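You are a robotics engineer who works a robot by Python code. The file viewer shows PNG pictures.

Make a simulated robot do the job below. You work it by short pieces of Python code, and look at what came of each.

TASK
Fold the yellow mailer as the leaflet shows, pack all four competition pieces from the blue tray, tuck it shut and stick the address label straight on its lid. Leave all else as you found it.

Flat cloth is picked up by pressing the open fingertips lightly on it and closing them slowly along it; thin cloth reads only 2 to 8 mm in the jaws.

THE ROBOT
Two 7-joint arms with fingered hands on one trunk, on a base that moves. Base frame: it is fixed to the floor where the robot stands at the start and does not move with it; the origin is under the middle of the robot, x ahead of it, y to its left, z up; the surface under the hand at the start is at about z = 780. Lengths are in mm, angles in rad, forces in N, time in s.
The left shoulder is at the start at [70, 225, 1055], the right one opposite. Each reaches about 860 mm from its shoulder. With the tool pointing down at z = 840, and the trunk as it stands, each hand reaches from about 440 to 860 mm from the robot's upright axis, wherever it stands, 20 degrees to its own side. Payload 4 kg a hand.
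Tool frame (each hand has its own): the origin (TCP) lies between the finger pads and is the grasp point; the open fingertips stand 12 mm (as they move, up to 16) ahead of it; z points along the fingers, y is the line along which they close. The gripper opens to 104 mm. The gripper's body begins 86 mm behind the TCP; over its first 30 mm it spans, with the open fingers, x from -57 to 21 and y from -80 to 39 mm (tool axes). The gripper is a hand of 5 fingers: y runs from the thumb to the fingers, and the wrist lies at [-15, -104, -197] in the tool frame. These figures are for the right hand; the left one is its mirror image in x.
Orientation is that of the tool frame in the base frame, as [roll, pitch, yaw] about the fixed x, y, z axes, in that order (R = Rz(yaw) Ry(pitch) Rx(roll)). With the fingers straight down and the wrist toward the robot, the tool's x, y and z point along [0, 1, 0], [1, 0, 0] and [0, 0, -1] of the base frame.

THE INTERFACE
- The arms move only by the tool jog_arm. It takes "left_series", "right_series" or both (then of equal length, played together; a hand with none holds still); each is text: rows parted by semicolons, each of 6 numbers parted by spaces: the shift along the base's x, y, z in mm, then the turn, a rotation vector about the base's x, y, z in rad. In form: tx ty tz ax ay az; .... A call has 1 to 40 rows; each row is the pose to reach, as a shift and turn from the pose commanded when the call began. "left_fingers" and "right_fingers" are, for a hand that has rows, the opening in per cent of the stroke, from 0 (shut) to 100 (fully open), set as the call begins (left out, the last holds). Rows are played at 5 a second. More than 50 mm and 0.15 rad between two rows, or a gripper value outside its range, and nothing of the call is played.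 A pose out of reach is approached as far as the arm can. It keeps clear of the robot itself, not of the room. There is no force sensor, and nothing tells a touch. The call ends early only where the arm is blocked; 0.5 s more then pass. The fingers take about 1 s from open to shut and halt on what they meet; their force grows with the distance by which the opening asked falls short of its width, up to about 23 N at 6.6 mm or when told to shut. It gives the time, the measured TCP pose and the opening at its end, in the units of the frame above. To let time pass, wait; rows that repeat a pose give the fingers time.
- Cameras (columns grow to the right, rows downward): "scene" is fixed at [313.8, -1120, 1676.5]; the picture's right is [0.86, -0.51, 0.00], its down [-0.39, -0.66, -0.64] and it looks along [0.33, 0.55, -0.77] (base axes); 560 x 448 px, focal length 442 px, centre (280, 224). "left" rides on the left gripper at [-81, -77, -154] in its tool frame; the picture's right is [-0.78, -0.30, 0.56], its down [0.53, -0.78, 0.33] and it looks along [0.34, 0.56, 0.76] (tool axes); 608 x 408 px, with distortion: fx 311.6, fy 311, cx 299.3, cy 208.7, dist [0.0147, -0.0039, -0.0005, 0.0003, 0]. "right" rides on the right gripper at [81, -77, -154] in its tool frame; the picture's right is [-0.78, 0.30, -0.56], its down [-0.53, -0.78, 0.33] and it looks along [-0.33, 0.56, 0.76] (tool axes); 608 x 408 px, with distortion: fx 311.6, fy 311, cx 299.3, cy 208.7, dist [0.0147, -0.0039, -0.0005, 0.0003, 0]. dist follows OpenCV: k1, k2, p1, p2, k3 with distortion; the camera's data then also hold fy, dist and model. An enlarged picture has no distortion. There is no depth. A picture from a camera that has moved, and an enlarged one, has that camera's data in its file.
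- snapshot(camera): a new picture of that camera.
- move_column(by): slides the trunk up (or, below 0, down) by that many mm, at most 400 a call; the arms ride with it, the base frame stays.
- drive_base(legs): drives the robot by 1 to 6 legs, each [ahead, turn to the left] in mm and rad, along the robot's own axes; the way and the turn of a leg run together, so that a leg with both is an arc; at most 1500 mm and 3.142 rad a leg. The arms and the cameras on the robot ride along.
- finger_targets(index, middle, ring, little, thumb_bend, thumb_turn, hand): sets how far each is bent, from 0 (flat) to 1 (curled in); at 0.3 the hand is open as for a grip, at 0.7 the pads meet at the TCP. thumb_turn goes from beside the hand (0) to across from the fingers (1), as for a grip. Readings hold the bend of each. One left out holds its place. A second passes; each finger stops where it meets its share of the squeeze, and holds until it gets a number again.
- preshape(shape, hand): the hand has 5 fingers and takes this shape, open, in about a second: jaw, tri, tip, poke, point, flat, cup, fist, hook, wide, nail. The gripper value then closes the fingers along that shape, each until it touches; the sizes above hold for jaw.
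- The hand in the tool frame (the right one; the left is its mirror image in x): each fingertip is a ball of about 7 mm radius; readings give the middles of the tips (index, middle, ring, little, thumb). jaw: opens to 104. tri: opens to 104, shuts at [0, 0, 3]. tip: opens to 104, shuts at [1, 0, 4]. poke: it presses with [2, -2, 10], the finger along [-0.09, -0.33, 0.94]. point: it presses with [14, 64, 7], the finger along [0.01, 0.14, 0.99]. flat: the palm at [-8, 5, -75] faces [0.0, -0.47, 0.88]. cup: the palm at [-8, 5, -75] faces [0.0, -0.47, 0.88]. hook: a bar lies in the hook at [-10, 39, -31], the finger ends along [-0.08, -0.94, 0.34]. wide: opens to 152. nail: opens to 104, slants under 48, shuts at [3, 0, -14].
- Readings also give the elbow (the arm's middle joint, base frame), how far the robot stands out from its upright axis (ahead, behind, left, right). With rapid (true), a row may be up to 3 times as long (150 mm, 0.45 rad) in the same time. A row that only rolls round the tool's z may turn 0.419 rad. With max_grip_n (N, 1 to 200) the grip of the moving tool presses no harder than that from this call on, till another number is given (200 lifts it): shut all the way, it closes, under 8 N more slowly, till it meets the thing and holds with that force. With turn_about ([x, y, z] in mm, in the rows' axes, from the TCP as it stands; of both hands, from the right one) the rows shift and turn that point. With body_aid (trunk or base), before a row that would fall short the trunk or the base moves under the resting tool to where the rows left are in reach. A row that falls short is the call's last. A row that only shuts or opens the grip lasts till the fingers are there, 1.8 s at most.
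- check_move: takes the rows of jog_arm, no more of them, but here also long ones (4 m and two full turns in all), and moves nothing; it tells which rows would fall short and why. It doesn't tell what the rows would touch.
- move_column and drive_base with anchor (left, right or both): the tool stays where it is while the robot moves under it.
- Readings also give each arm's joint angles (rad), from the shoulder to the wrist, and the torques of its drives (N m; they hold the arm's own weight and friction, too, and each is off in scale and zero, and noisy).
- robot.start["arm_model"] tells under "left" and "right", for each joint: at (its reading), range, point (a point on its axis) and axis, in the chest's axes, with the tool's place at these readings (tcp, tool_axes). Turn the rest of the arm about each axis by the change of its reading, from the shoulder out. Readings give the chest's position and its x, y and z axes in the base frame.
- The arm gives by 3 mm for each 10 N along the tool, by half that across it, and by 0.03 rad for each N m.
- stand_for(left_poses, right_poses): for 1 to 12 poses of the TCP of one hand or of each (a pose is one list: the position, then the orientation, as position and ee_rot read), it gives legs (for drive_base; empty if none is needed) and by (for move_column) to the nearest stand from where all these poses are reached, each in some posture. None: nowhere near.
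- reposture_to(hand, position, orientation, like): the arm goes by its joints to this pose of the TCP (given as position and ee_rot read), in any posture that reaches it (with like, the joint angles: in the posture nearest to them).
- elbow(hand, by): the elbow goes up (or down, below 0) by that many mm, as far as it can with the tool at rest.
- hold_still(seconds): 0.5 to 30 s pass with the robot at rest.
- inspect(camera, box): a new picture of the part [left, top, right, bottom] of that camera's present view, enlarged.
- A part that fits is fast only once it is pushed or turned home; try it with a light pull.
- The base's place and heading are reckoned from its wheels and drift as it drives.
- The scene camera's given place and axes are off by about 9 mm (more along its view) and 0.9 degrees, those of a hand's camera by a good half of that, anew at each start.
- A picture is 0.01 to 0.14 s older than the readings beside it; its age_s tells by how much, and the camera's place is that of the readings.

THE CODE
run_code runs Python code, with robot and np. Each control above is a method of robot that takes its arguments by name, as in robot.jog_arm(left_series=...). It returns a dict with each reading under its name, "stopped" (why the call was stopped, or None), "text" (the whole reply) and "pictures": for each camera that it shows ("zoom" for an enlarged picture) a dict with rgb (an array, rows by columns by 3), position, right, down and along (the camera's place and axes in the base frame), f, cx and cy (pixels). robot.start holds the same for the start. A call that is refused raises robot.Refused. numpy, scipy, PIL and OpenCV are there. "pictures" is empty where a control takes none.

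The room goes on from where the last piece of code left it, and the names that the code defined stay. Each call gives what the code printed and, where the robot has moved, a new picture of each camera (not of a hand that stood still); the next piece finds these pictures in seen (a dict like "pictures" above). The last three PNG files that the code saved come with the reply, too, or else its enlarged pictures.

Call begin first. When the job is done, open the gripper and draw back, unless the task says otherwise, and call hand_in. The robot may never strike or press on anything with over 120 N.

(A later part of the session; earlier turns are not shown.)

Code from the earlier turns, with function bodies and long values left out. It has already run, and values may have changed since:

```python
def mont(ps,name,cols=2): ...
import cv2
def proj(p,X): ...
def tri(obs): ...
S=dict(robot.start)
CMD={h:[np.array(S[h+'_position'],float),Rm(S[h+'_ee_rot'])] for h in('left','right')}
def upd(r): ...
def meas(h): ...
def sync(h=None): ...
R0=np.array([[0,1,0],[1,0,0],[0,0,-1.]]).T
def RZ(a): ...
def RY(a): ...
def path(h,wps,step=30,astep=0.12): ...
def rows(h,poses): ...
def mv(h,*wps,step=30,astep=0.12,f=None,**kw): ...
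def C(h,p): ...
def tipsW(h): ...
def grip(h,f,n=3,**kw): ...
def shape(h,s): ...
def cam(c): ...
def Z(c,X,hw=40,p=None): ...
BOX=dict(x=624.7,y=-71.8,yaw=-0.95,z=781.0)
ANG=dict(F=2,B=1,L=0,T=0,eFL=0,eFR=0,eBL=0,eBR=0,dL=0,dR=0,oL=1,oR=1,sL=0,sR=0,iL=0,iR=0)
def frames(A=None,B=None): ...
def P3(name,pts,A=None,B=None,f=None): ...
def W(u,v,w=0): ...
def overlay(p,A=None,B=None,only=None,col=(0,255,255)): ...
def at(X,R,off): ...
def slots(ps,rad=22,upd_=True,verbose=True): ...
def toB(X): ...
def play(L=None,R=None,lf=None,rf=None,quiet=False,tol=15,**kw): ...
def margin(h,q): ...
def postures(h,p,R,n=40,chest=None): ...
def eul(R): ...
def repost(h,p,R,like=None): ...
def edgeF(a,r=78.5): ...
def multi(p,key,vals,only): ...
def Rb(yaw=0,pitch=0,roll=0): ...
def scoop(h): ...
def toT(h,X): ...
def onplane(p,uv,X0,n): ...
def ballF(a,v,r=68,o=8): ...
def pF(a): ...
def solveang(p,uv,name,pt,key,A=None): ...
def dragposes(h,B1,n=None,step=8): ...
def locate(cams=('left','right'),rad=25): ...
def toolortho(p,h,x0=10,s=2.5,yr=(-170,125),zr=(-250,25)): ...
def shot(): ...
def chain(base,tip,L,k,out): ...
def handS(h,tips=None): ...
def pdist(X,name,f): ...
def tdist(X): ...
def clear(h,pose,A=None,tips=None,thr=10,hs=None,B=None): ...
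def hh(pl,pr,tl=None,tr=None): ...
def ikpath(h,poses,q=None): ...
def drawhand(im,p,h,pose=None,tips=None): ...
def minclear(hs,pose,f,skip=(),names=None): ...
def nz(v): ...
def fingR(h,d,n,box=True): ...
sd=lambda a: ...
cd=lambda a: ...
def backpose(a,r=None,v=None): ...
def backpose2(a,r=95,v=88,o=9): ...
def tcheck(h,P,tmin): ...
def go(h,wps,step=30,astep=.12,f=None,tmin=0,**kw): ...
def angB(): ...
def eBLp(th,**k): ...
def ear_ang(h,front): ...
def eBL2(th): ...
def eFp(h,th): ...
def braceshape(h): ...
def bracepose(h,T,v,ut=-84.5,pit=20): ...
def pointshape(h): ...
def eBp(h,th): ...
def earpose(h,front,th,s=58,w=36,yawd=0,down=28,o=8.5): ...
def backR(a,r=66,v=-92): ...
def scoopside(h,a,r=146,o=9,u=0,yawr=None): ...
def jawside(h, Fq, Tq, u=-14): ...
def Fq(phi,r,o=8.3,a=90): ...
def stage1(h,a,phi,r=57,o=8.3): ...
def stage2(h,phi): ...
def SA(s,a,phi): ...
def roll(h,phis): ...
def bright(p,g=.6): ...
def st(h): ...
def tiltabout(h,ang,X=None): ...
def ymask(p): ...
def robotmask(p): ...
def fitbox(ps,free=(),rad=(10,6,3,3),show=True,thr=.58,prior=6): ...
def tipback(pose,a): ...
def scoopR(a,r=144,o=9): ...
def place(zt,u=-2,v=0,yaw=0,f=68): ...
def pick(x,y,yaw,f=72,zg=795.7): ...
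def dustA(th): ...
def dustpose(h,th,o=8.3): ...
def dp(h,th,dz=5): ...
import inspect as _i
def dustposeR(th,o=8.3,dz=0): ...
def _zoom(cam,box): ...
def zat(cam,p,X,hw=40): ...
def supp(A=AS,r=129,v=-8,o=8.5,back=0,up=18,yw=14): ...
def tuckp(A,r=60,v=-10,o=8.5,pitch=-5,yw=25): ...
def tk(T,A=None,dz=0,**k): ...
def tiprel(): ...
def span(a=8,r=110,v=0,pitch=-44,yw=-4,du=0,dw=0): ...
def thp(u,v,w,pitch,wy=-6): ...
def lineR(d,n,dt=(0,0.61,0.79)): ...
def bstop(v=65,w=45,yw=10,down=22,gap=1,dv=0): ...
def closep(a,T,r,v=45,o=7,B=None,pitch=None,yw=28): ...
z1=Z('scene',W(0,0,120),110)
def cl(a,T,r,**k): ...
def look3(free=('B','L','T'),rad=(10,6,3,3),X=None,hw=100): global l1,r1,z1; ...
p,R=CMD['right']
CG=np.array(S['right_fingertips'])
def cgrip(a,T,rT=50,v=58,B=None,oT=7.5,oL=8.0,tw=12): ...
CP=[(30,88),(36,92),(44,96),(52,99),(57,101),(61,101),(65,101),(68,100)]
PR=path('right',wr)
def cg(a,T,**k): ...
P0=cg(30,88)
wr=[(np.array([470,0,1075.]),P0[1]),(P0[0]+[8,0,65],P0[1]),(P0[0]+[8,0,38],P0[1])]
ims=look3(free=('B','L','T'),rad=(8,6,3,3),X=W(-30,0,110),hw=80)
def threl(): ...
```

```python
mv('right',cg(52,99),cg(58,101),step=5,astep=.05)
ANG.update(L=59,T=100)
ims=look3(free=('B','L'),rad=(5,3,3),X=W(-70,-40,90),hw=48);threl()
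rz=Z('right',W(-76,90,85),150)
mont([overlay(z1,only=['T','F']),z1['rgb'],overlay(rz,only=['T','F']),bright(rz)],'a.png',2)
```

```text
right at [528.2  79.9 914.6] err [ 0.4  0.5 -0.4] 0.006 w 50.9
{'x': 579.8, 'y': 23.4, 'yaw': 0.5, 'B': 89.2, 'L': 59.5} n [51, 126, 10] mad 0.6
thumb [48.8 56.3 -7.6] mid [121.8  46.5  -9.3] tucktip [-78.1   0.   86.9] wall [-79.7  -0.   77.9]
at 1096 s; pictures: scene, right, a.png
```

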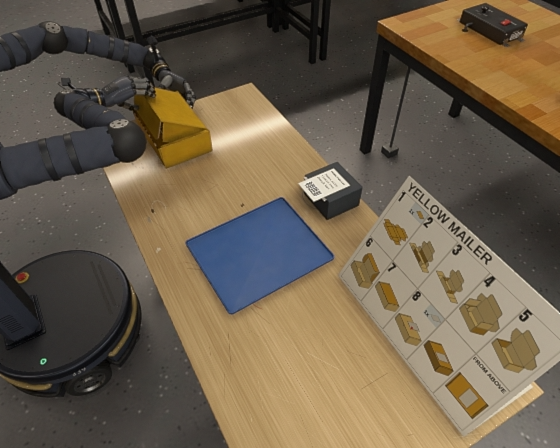

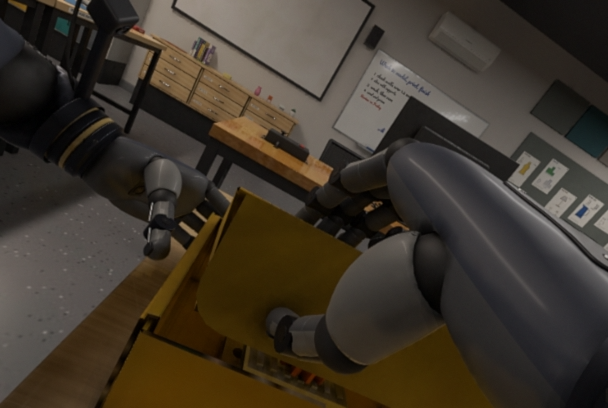

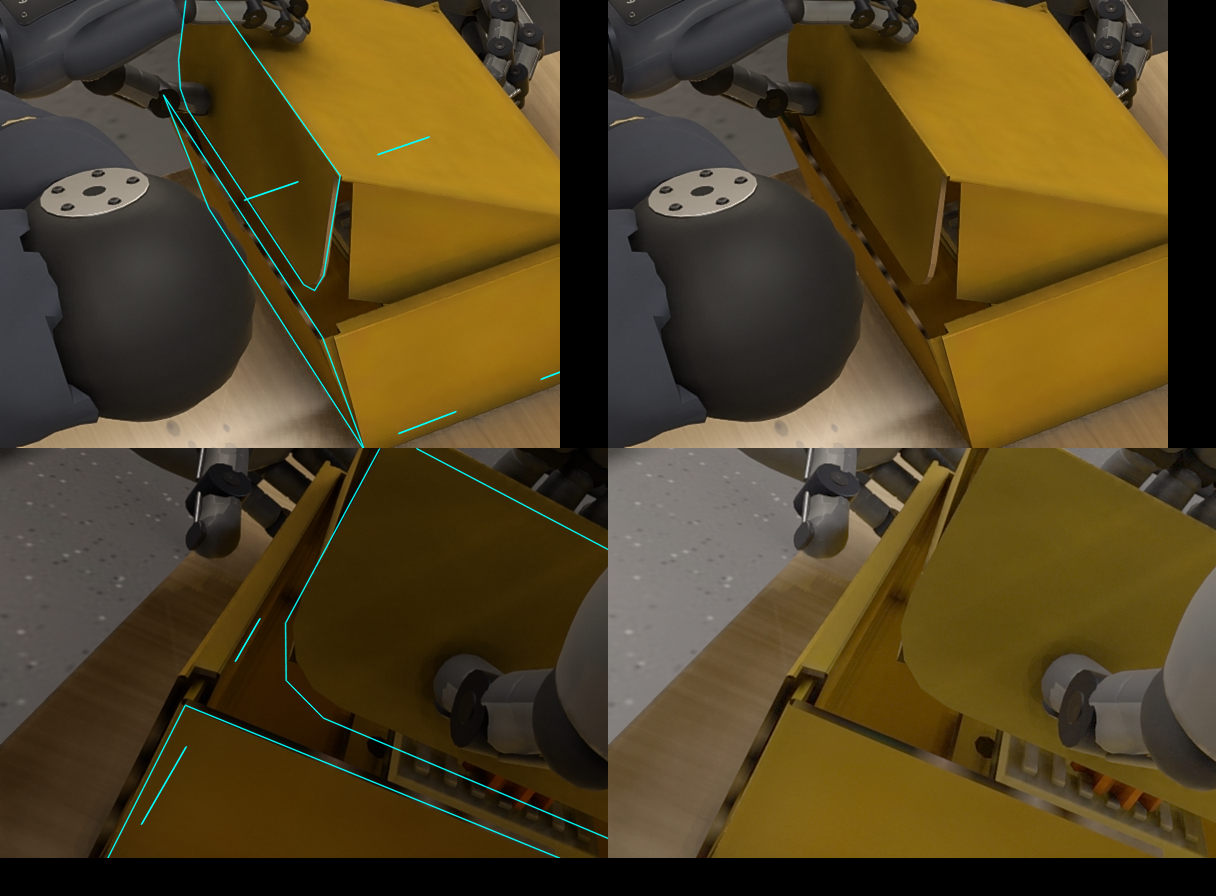

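```python
mv('right',cg(61,101.5),cg(64,101.5),cg(66.5,101),step=3,astep=.03)
ANG.update(L=67.5,T=100)
ims=look3(free=('B','L'),rad=(5,3,3),X=W(-70,-40,90),hw=48);threl()
rz=Z('right',W(-76,90,85),150)
mont([overlay(z1,only=['T','F']),z1['rgb'],overlay(rz,only=['T','F']),bright(rz)],'a.png',2)
```

```text
right at [520.2  79.4 894.2] err [-0.7 -1.5 -1.2] 0.007 w 50.6
{'x': 580.8, 'y': 25.8, 'yaw': 0.2, 'B': 89.6, 'L': 67.7} n [47, 138, 20] mad 0.5
thumb [51.  54.2 -8.6] mid [123.3  44.1  -9.9] tucktip [-78.4  -0.   63.7] wall [-79.7   0.   77.9]
at 1099 s; pictures: scene, right, a.png
```

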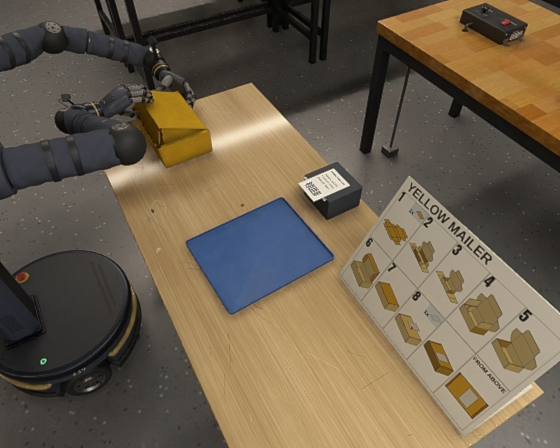

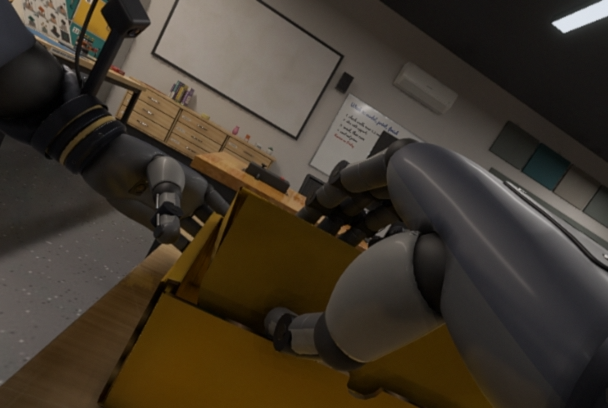

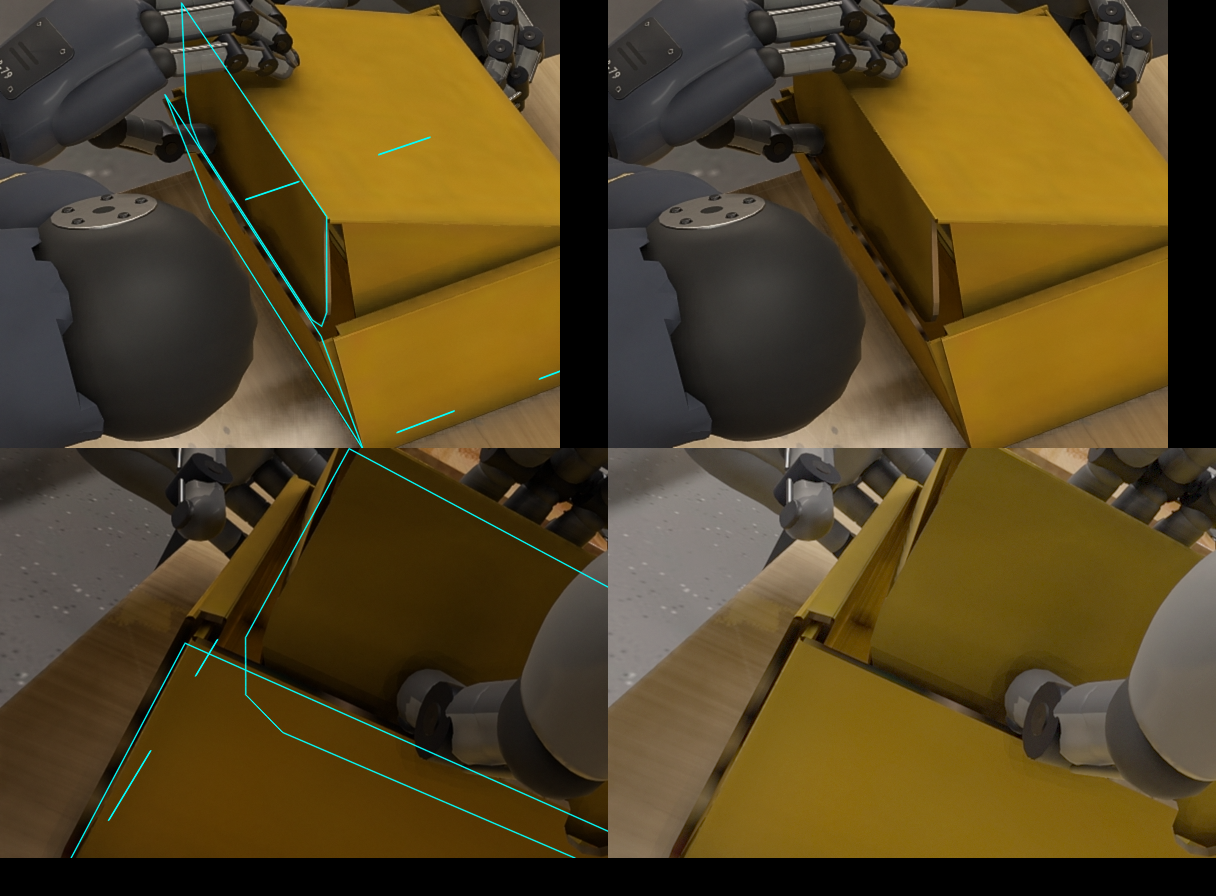

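```python
def lidp(a,pt,r=123,v=46,o=8.2,tw=-10,tips=None):
    tips=CG if tips is None else tips
    A={'L':a+90-ANG['B']};X=P3('L',[(r,v,-o)],A)[0];return at(X,RZ(BOX['yaw'])@RY(pt)@R0@RY(-tw),tips[1]),A
LP=[(67,-42),(68,-34),(71,-27),(76,-22),(82,-20),(87,-20),(90,-20)]
for a,pt in LP:
    P,A=lidp(a,pt);print(a,clear('right',P,{**A,'T':np.interp(a,[66,90],[100,90])},thr=8))
mv('right',*[lidp(*c)[0] for c in LP],step=4,astep=.05)
ANG.update(L=90,T=90)
z1=Z('scene',W(0,0,60),70);l1=cam('left');r1=cam('right')
mont([overlay(z1,only=['L','F','B']),z1['rgb'],overlay(l1,only=['L','F','B']),bright(r1)],'a.png',2)
print(toB(tipsW('right')).round(1))
```

```text
67 index3/L:2.1 middle3/L:2.2 ring3/L:2.7 thumb3/T:4.4 thumb3/F:6.2 little3/L:7.3
68 middle3/L:2.2 index3/L:2.7 ring3/L:2.8
71 middle3/L:2.1 ring3/L:2.9 index3/L:3.2
76 middle3/L:1.9 ring3/L:2.9 index3/L:3.6
82 middle3/L:1.8 ring3/L:2.9 index3/L:3.8
87 middle3/L:1.7 ring3/L:2.8 index3/L:3.9
90 middle3/L:1.6 ring3/L:2.7 index3/L:4
right at [502.3  83.1 861.4] err [ 0.1  0.9 -0.3] 0.002 w 49.9
[[ -47.4   64.    88.7]
 [ -47.2   47.6   85.6]
 [ -46.6   29.5   87.2]
 [ -47.8   14.4   96.5]
 [-108.3   58.2   66. ]]
at 1103 s; pictures: scene, right, a.png
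```

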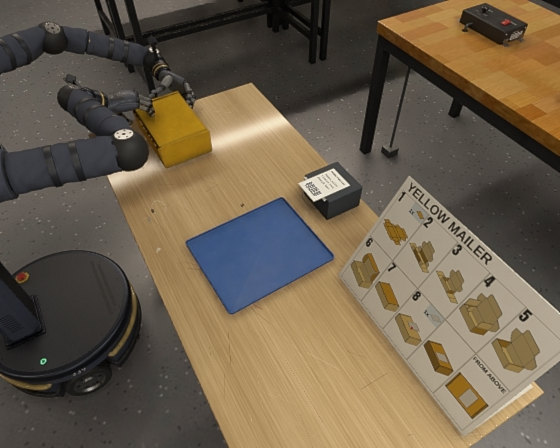

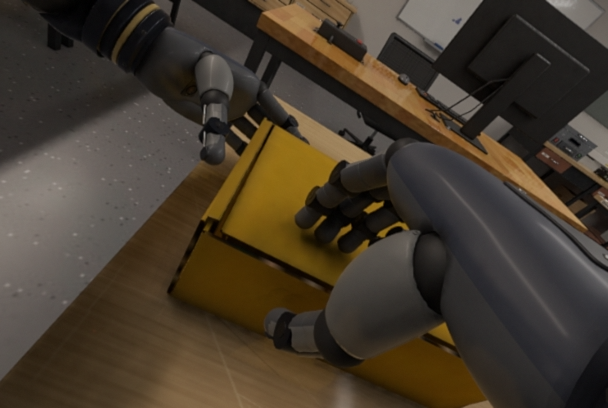

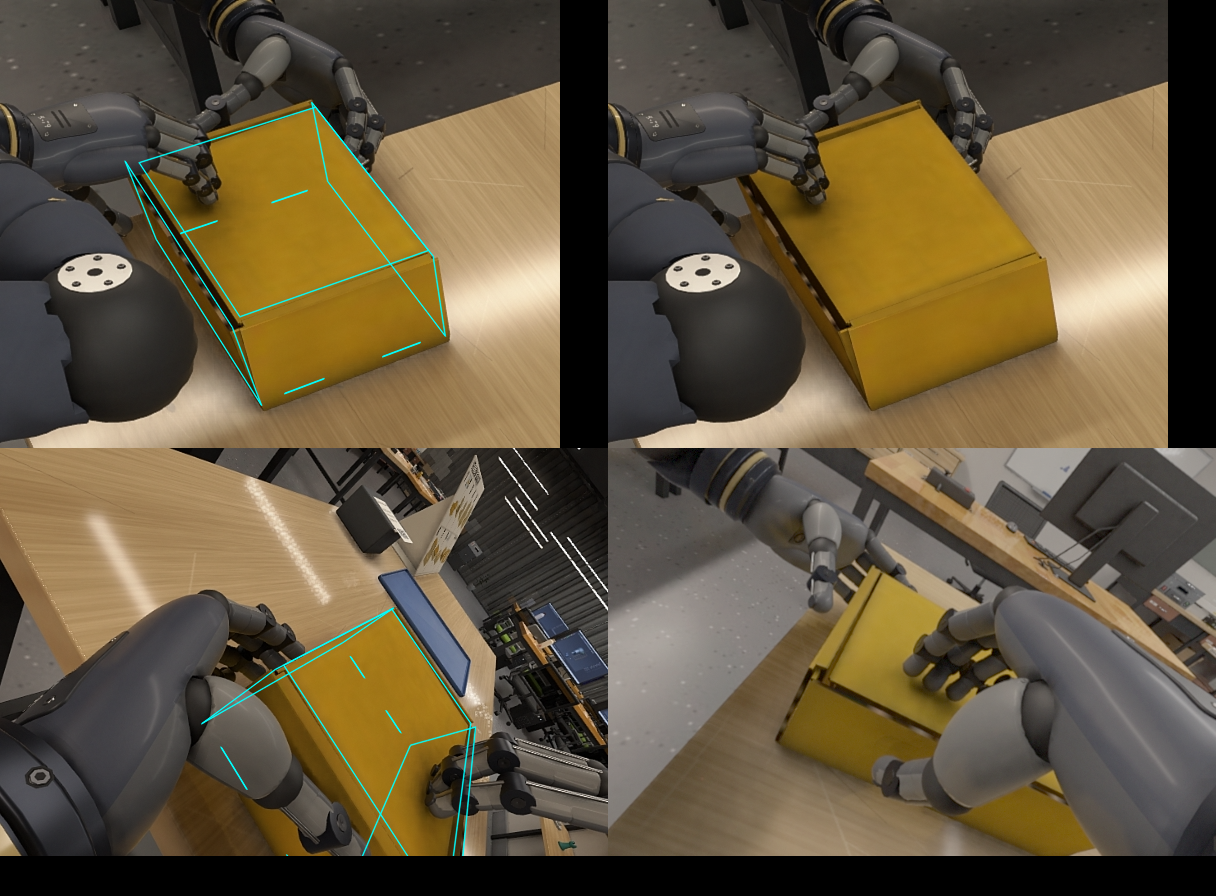

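```python
p,R=CMD['right'];mv('right',p+[0,0,-4.5],step=2,tol=12)
upd(robot.hold_still(seconds=1));print(toB(tipsW('right')[:3]).round(1))
za=Z('scene',W(0,0,60),60)
mv('right',p+[0,0,0],p+[0,0,8],p+[-5,0,30],step=3)
upd(robot.hold_still(seconds=2))
z1=Z('scene',W(0,0,60),60);l1=cam('left');r1=cam('right')
mont([za['rgb'],z1['rgb'],overlay(l1,only=['L','F','B']),bright(r1)],'a.png',2)
```

```text
right at [502.3  82.1 859.2] err [ 0.1 -0.1  2. ] 0.005 w 50.7
[[-48.1  63.   88.2]
 [-46.6  46.7  85.8]
 [-47.2  28.4  86.6]]
right at [497.3  82.2 890.5] err [ 0.1 -0.  -1.2] 0.002 w 49.8
at 1110 s; pictures: scene, right, a.png
```

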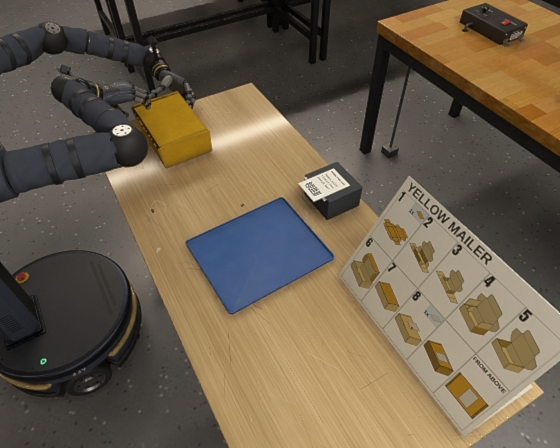

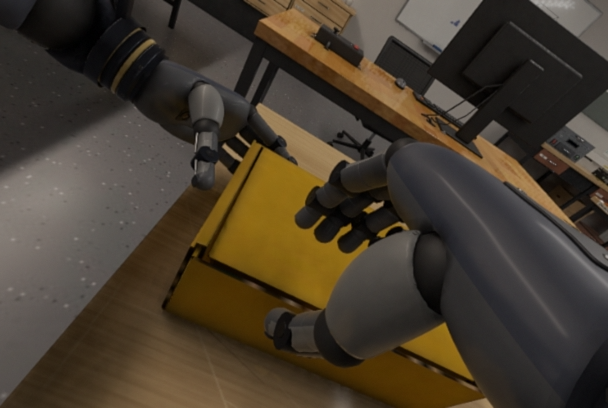

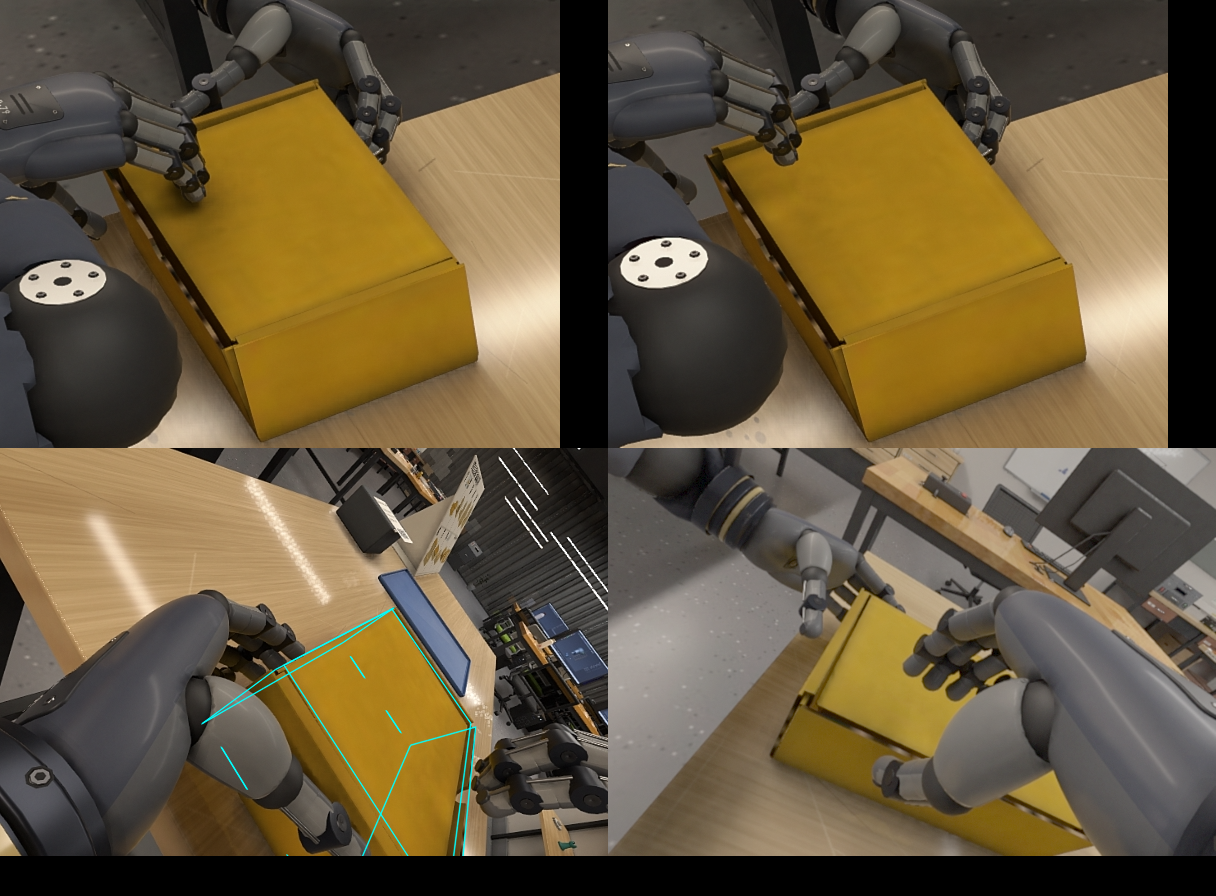

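```python
BOX.update(x=579.7,y=22.5,yaw=0.6)
Rt=RZ(BOX['yaw'])@RY(-45)@R0@RY(10)
def thb(u,w=66,v=62): return at(W(u,v,w),Rt,CG[4])
for u in(-100,-84,-78): print(clear('right',thb(u),thr=12))
mv('right',thb(-105,80),thb(-96),step=10,astep=.08)
mv('right',thb(-79),step=2.5,tol=12)
upd(robot.hold_still(seconds=1));print(toB(tipsW('right')[4]).round(1),toB(tipsW('left')[:2]).round(1))
za=Z('scene',W(0,0,60),60);ra=cam('right')
mv('right',thb(-100),step=4)
upd(robot.hold_still(seconds=1))
z1=Z('scene',W(0,0,60),60);r1=cam('right')
mont([za['rgb'],z1['rgb'],bright(ra),bright(r1)],'a.png',2)
```

```text
thumb3/F:-3.8 thumb3/T:4 thumb3/L:10.1 thumb2/F:11.1
thumb3/F:-6.7 thumb3/T:-2 thumb2/F:5.1 thumb3/L:6.4
right at [503.6  84.3 870.2] err [ 0.1  0.6 -1.1] 0.001 w 49.8
right at [519.4  84.1 869.1] err [-1.1  0.2 -2.2] 0.006 w 50.4
[-80.8  63.3  62.4] [[86.4 65.7 61.1]
 [87.  69.8 44.9]]
right at [499.4  84.1 870.9] err [-0.1  0.4 -0.4] 0.003 w 49.0
at 1117 s; pictures: scene, right, a.png
```

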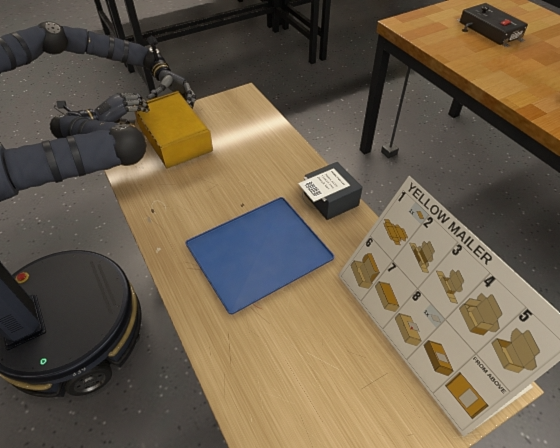

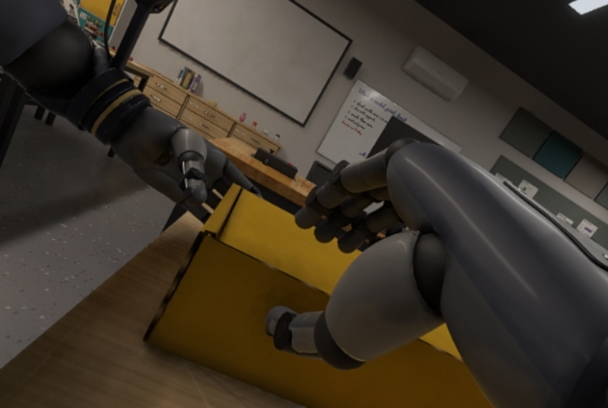

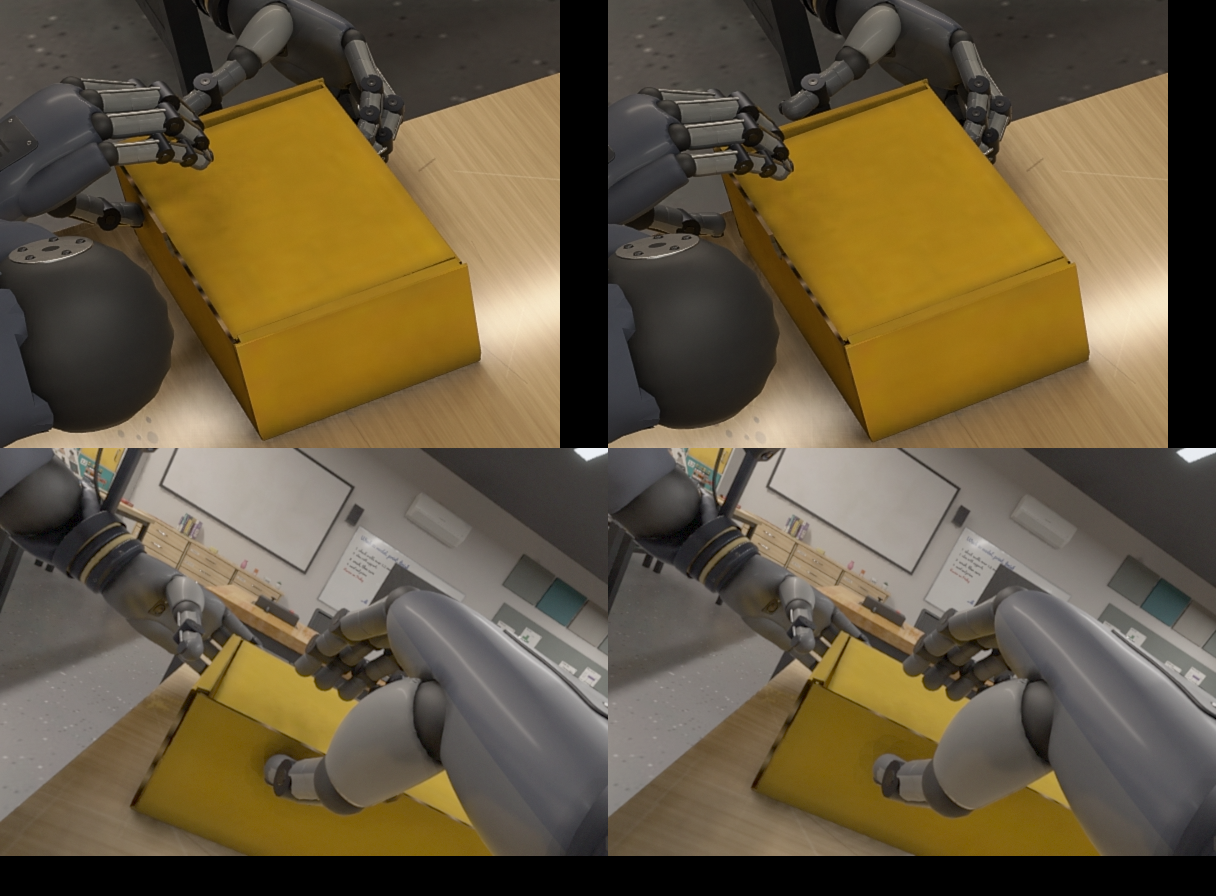

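```python
p,R=CMD['right'];mv('right',p+[-20,-10,20],(p+[-30,-110,90],RZ(15)@RY(-20)@R0))
p,R=CMD['left'];mv('left',p+[10,0,0],p+[12,60,10],p+[0,110,40],step=12)
shape('left','jaw');grip('left',50,n=4)
go('left',[(np.array([540,230,950.]),RZ(-40)@RY(-10)@R0)])
ANG.update(F=90.5,B=90,L=91,T=90)
ims=look3(free=('B','F','L'),rad=(6,3,3),X=W(0,0,60),hw=70);mont(ims+[z1['rgb']],'a.png',2)
```

```text
right at [468.3 -27.4 960.1] err [-1.2 -1.1 -1.2] 0.003 w 49.3
left at [628.3 227.1 883.1] err [ 1.7 -0.5  0.4] 0.007 w 107.8
left at [541.9 229.2 950.2] err [ 1.9 -0.8  0.2] 0.007 w 51.5
{'x': 580.0, 'y': 24.6, 'yaw': 0.4, 'B': 89.1, 'F': 88.2, 'L': 81.4} n [291, 246, 215] mad 1.0
at 1128 s; pictures: scene, right, left, a.png
```

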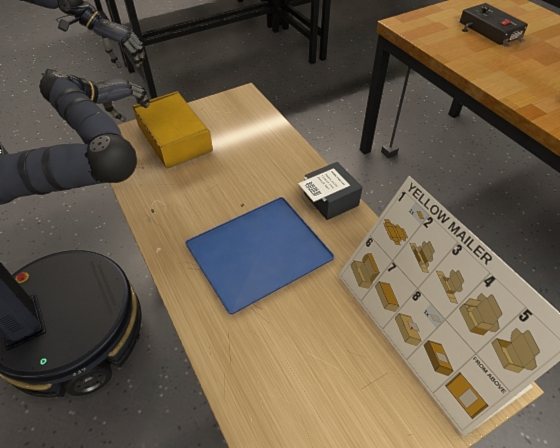

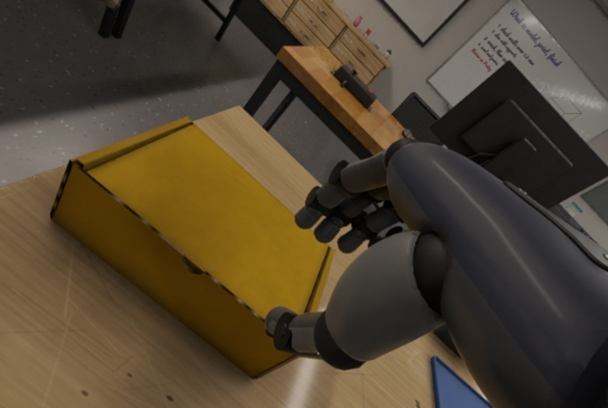

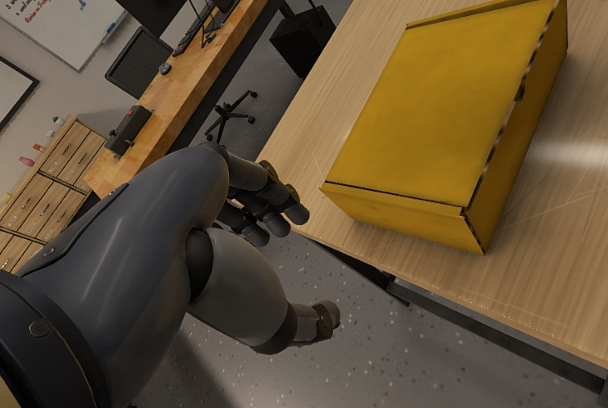

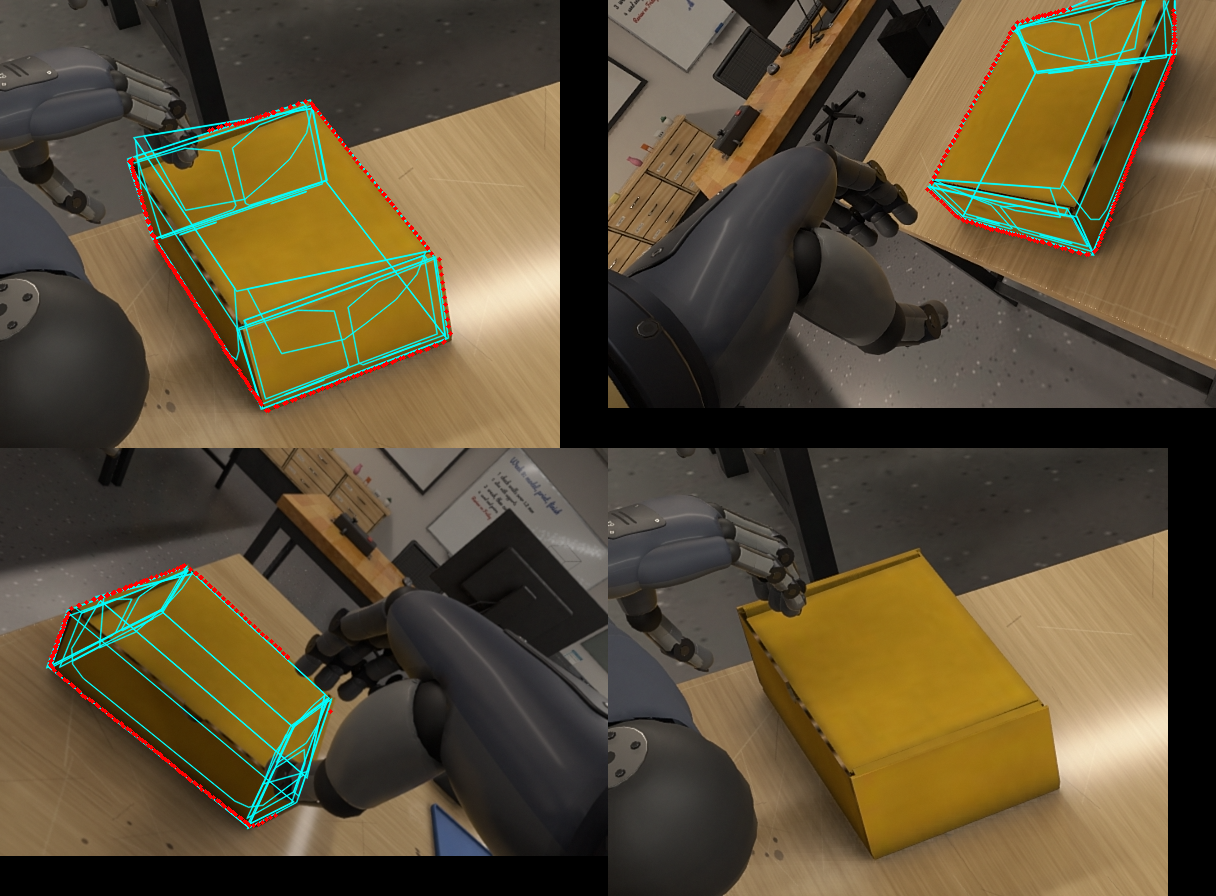

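```python
ANG.update(L=91,F=89.5,B=89.5)
LB=[]
go('right',[(np.array([560,-250,1000.]),RZ(0)@RY(-25)@R0),(np.array([720,-430,960.]),RZ(-10)@RY(-30)@R0)],step=40)
LB.append(cam('right'));LB.append(Z('right',[840,-450,860],150,LB[0]))
zs=Z('scene',[850,-455,850],45)
mont([LB[0],LB[1],zs],'a.png',2)
```

```text
right at [ 719.8 -430.3  958. ] err [-0.2 -0.3 -2. ] 0.004 w 49.3
at 1132 s; pictures: scene, right, a.png
```

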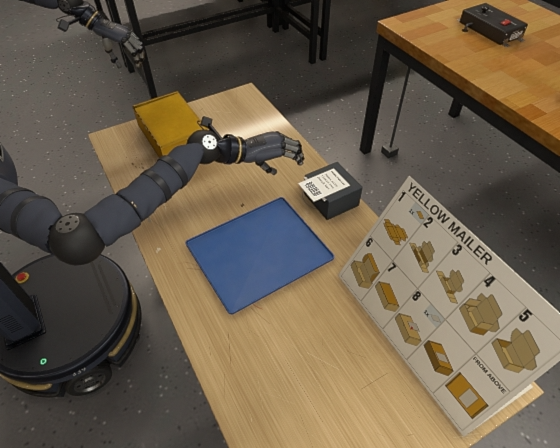

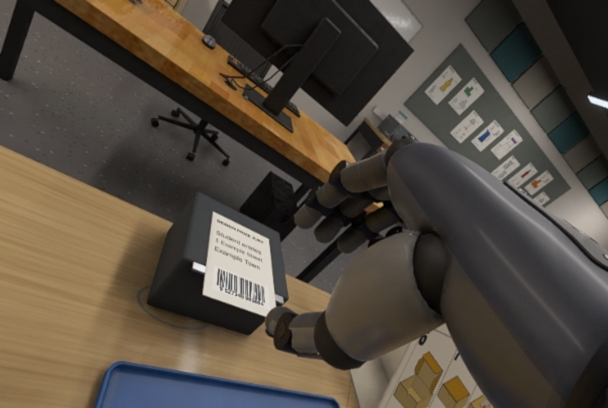

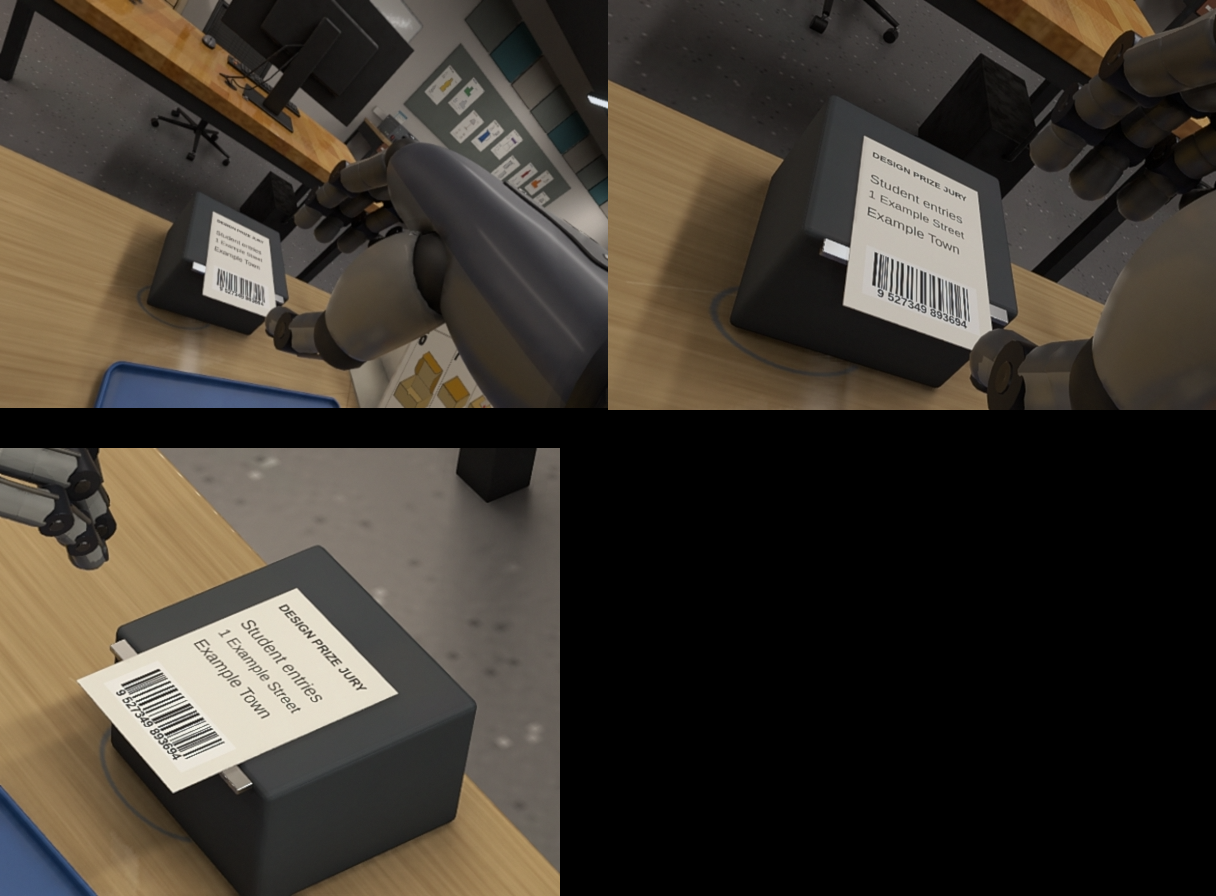

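```python
go('right',[(np.array([740,-560,940.]),RZ(5)@RY(-25)@R0)],step=40)
pa=cam('right');LB.append(Z('right',[840,-450,860],150,pa))
go('right',[(np.array([720,-470,865.]),RZ(-5)@RY(-45)@R0)],step=40)
pb=cam('right');LB.append(Z('right',[830,-450,860],150,pb))
mont([LB[2],LB[3],pa,pb],'a.png',2)
```

```text
right at [ 739.7 -558.4  937. ] err [-0.3  1.6 -3. ] 0.006 w 49.3
right at [ 720.1 -469.   862.5] err [ 0.1  1.  -2.5] 0.004 w 49.3
at 1135 s; pictures: scene, right, a.png
```

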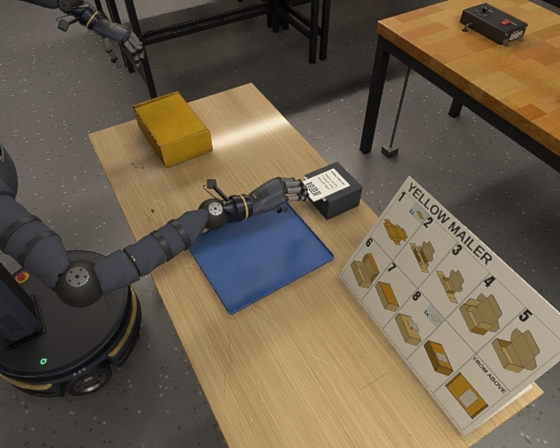

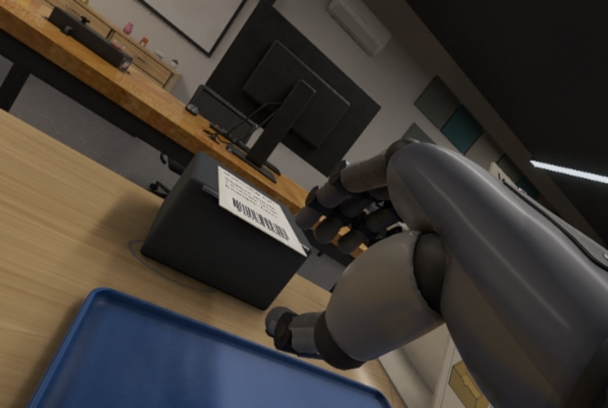

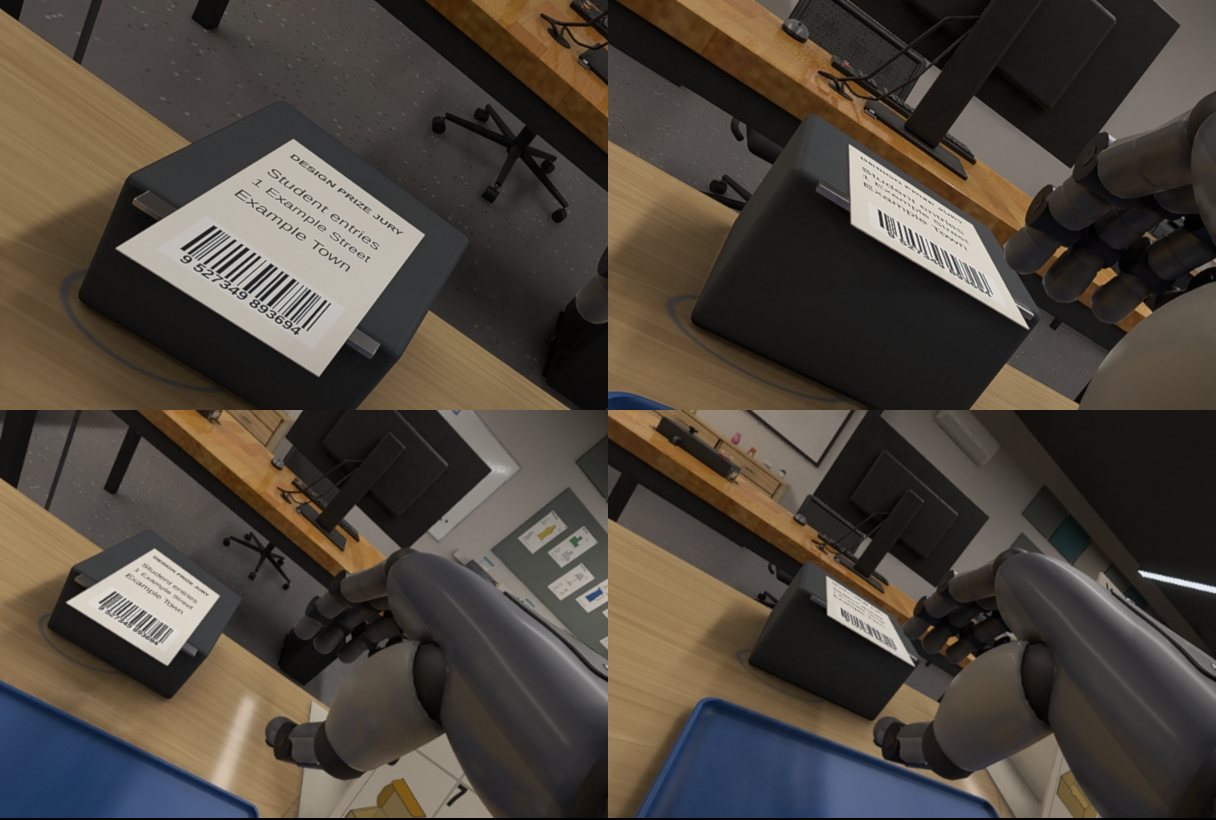

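```python
o1=np.array([608,0]);o2=np.array([0,448])
pts={'NL':[(LB[1],(843-608,305)),(LB[2],(116,248)),(LB[3],(851-608,223)),(zs,(77,681-448))],
'NR':[(LB[2],(319,376)),(LB[3],(1028-608,328)),(zs,(173,793-448))],
'FL':[(LB[1],(864-608,136)),(LB[2],(293,139)),(LB[3],(849-608,145)),(zs,(297,588-448))],
'FR':[(LB[1],(976-608,178)),(LB[2],(425,235)),(zs,(398,693-448))],
'barL_front':[(LB[1],(821-608,253)),(LB[2],(132,202)),(LB[3],(816-608,187)),(zs,(110,647-448))],
'barR_front':[(LB[2],(370,357)),(zs,(240,792-448))],
'baseL':[(LB[1],(732-608,323)),(LB[2],(80,297)),(LB[3],(692-608,320))]}
LP3={}
for k,v in pts.items():
    X=tri(v);X=X[0] if isinstance(X,tuple) else X;LP3[k]=np.array(X)
    X2=tri([a for a in v if a[0] is not zs]) if len([a for a in v if a[0] is not zs])>1 else None
    print(k,np.round(X,1),[np.round(proj(p,X)-uv,1).tolist() for p,uv in v],'hand only',X2 if X2 is None else np.round(X2[0] if isinstance(X2,tuple) else X2,1))
for a,b in(('NL','NR'),('FL','FR'),('NL','FL'),('NR','FR')):
    d=LP3[b]-LP3[a];print(a,b,np.linalg.norm(d).round(1),np.degrees(np.arctan2(d[1],d[0])).round(1))
```

```text
NL [ 768.8 -420.3  857.6] [[0.7, 0.1], [-5.0, -1.7], [1.3, 2.3], [1.9, -0.7]] hand only [ 770.  -420.6  857. ]
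NR [ 767.5 -496.   858.1] [[-3.5, -1.1], [2.2, 1.9], [1.8, -0.8]] hand only [ 769.4 -496.7  857.2]
FL [ 881.8 -422.   857.2] [[1.0, 0.3], [-2.7, -1.9], [0.3, -0.1], [1.3, 1.4]] hand only [ 883.8 -422.4  856.1]
FR [ 883.6 -496.2  858.1] [[0.8, 9.2], [-2.2, -7.0], [5.2, -3.9]] hand only [ 895.2 -499.4  851.9]
barL_front [ 792.8 -408.7  855.3] [[-0.1, 0.3], [-4.0, -3.2], [2.0, 2.1], [1.5, 0.5]] hand only [ 794.1 -408.9  854.5]
barR_front [ 791.1 -508.6  856.3] [[0.3, -0.9], [-0.5, 0.8]] hand only None
baseL [ 803.9 -401.   782.9] [[0.5, -1.2], [-1.6, -1.4], [0.9, 2.6]] hand only [ 803.9 -401.   782.9]
NL NR 75.7 -91.0
FL FR 74.2 -88.6
NL FL 113.1 -0.9
NR FR 116.1 -0.1
at 1135 s; pictures: none, as the robot has not moved
```

```python
za=C('scene',_zoom('scene',[420,350,520,430]));zb=C('scene',_zoom('scene',[385,290,475,362]))
mont([za,zb],'a.png',2)
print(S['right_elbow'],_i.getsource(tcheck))
```

```text
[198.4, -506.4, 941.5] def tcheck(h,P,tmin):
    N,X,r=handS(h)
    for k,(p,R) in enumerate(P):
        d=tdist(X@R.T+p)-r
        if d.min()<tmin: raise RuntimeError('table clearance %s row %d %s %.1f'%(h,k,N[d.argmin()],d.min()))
at 1135 s; pictures: a.png
```

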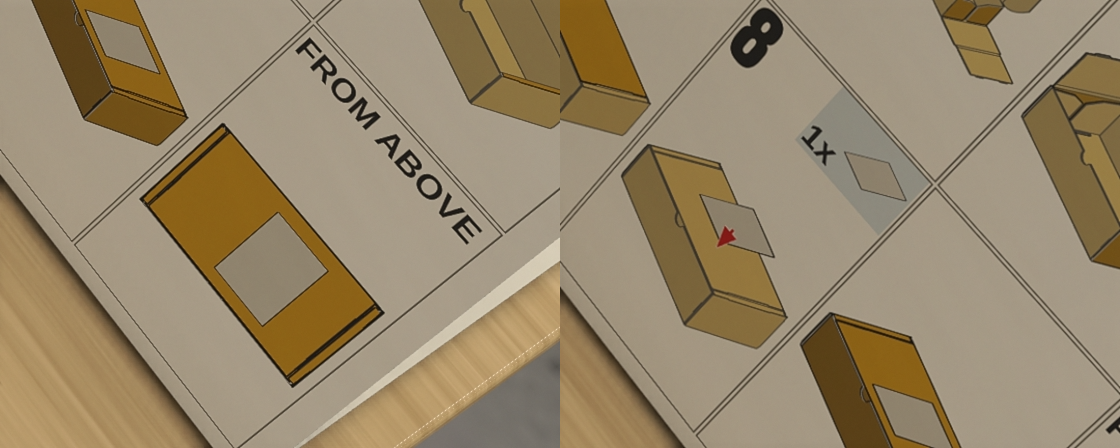

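```python
src=np.float32([[224,124],[384,314],[293,386],[140,198]]);dst=np.float32([[76,121],[76,-121],[-77,-121],[-77,121]])
Hh=cv2.getPerspectiveTransform(src,dst);q=cv2.perspectiveTransform(np.float32([[[279,212],[328,271],[263,326],[215,267]]]),Hh)[0];print(q.round(0),q.mean(0))
shape('right','tri');grip('right',0,n=6,max_grip_n=8);T0=np.array(S['right_fingertips']);print(T0,S['right_width'])
grip('right',28,n=5);T1=np.array(S['right_fingertips']);print(T1,S['right_width'])
mont([cam('right'),Z('scene',CMD['right'][0],50)],'a.png',2)
```

```text
[[ 57.  19.]
 [ 56. -56.]
 [-57. -57.]
 [-57.  18.]] [ -0.25481987 -19.106058  ]
[[  9.1   1.7   4.2]
 [ -8.8   2.3   2.8]
 [-25.7  -6.9 -62. ]
 [-36.1  -7.2 -67.7]
 [  0.3  -5.4   2.3]] 0.0
[[  9.5  22.2   4.2]
 [ -8.9  21.    4.5]
 [-24.9  -7.8 -54.8]
 [-36.9  -7.2 -62.5]
 [  0.  -22.3   3.6]] 27.9
at 1143 s; pictures: scene, right, a.png
```

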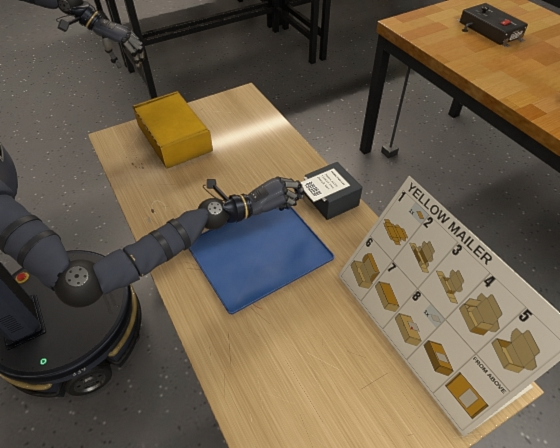

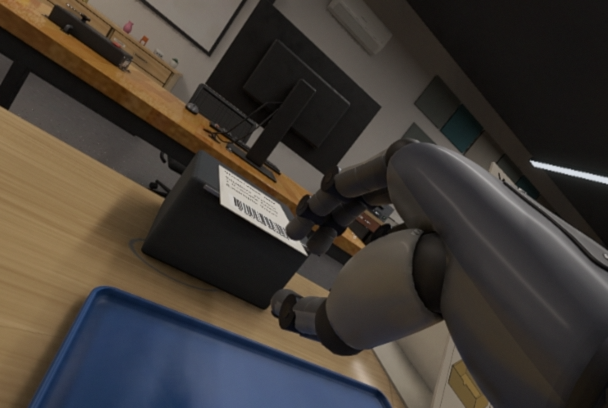

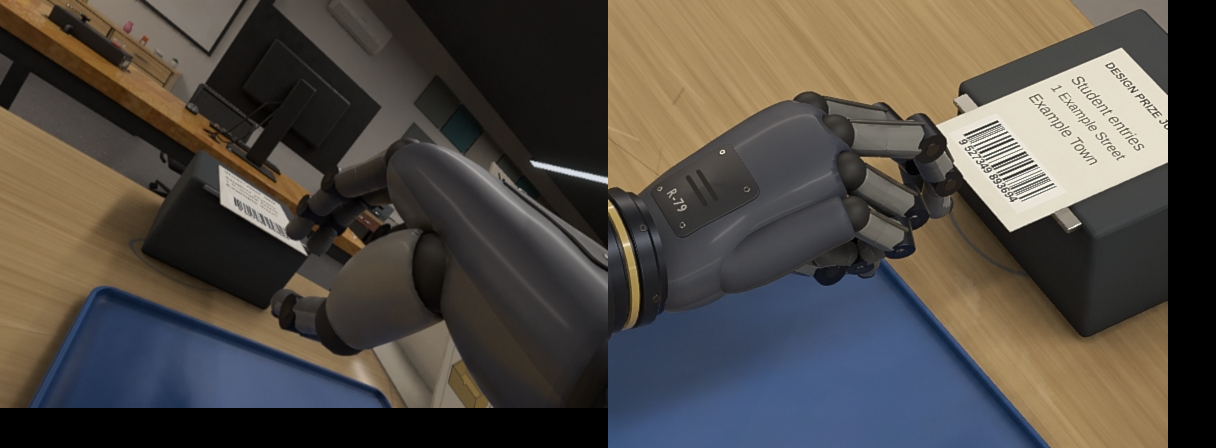

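```python
p,R=CMD['right'];mv('right',p+[-15,0,0])
shape('right','jaw');grip('right',28,n=6);J1=np.array(S['right_fingertips']);print(J1)
RLb=RZ(-0.8)@RY(-64)@R0;PIN=np.array([-2,-0.5,3.5])
Pg=at([783,-458.5,857.5],RLb,PIN);print(Pg[0],(Pg[0]+J1@RLb.T).round(0))
N_,X_,r_=handS('right');Xw=X_@RLb.T+Pg[0];print('lowest',N_[(Xw[:,2]-r_).argmin()],(Xw[:,2]-r_).min())
sync('right')
go('right',[(Pg[0]+[-45,0,0],RLb)],step=15,astep=.07)
print(S['right_elbow'])
r1=cam('right');rz=Z('right',[780,-458,857],120,r1);zs=Z('scene',[740,-458,850],70)
def marks(p,Xs,col=(255,0,0)):
    im=np.ascontiguousarray(np.asarray(p['rgb']).astype(np.uint8))
    for X in Xs:
        u,v=proj(p,np.array(X,float));cv2.circle(im,(int(u),int(v)),3,col,-1)
    return im
mont([r1,marks(rz,[LP3[k] for k in('NL','NR','FL','barL_front')]),zs],'a.png',2)
```

```text
right at [ 704.7 -469.6  864.5] err [-0.3  0.4 -0.5] 0.004 w 27.9
[[  5.2  21.4   3.9]
 [-10.4  21.9   4.5]
 [-26.6  21.2   0.5]
 [-43.4  24.3 -12. ]
 [  0.5 -22.    3.2]]
[ 780.10161604 -456.45933332  859.48369604] [[ 793. -451.  877.]
 [ 794. -467.  877.]
 [ 789. -483.  878.]
 [ 779. -500.  887.]
 [ 773. -456.  838.]]
lowest wrist 810.3682311392463
right at [ 735.5 -456.   859.4] err [ 0.4  0.5 -0.1] 0.005 w 29.1
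[208.3, -421.8, 825.4]
at 1149 s; pictures: scene, right, a.png
```

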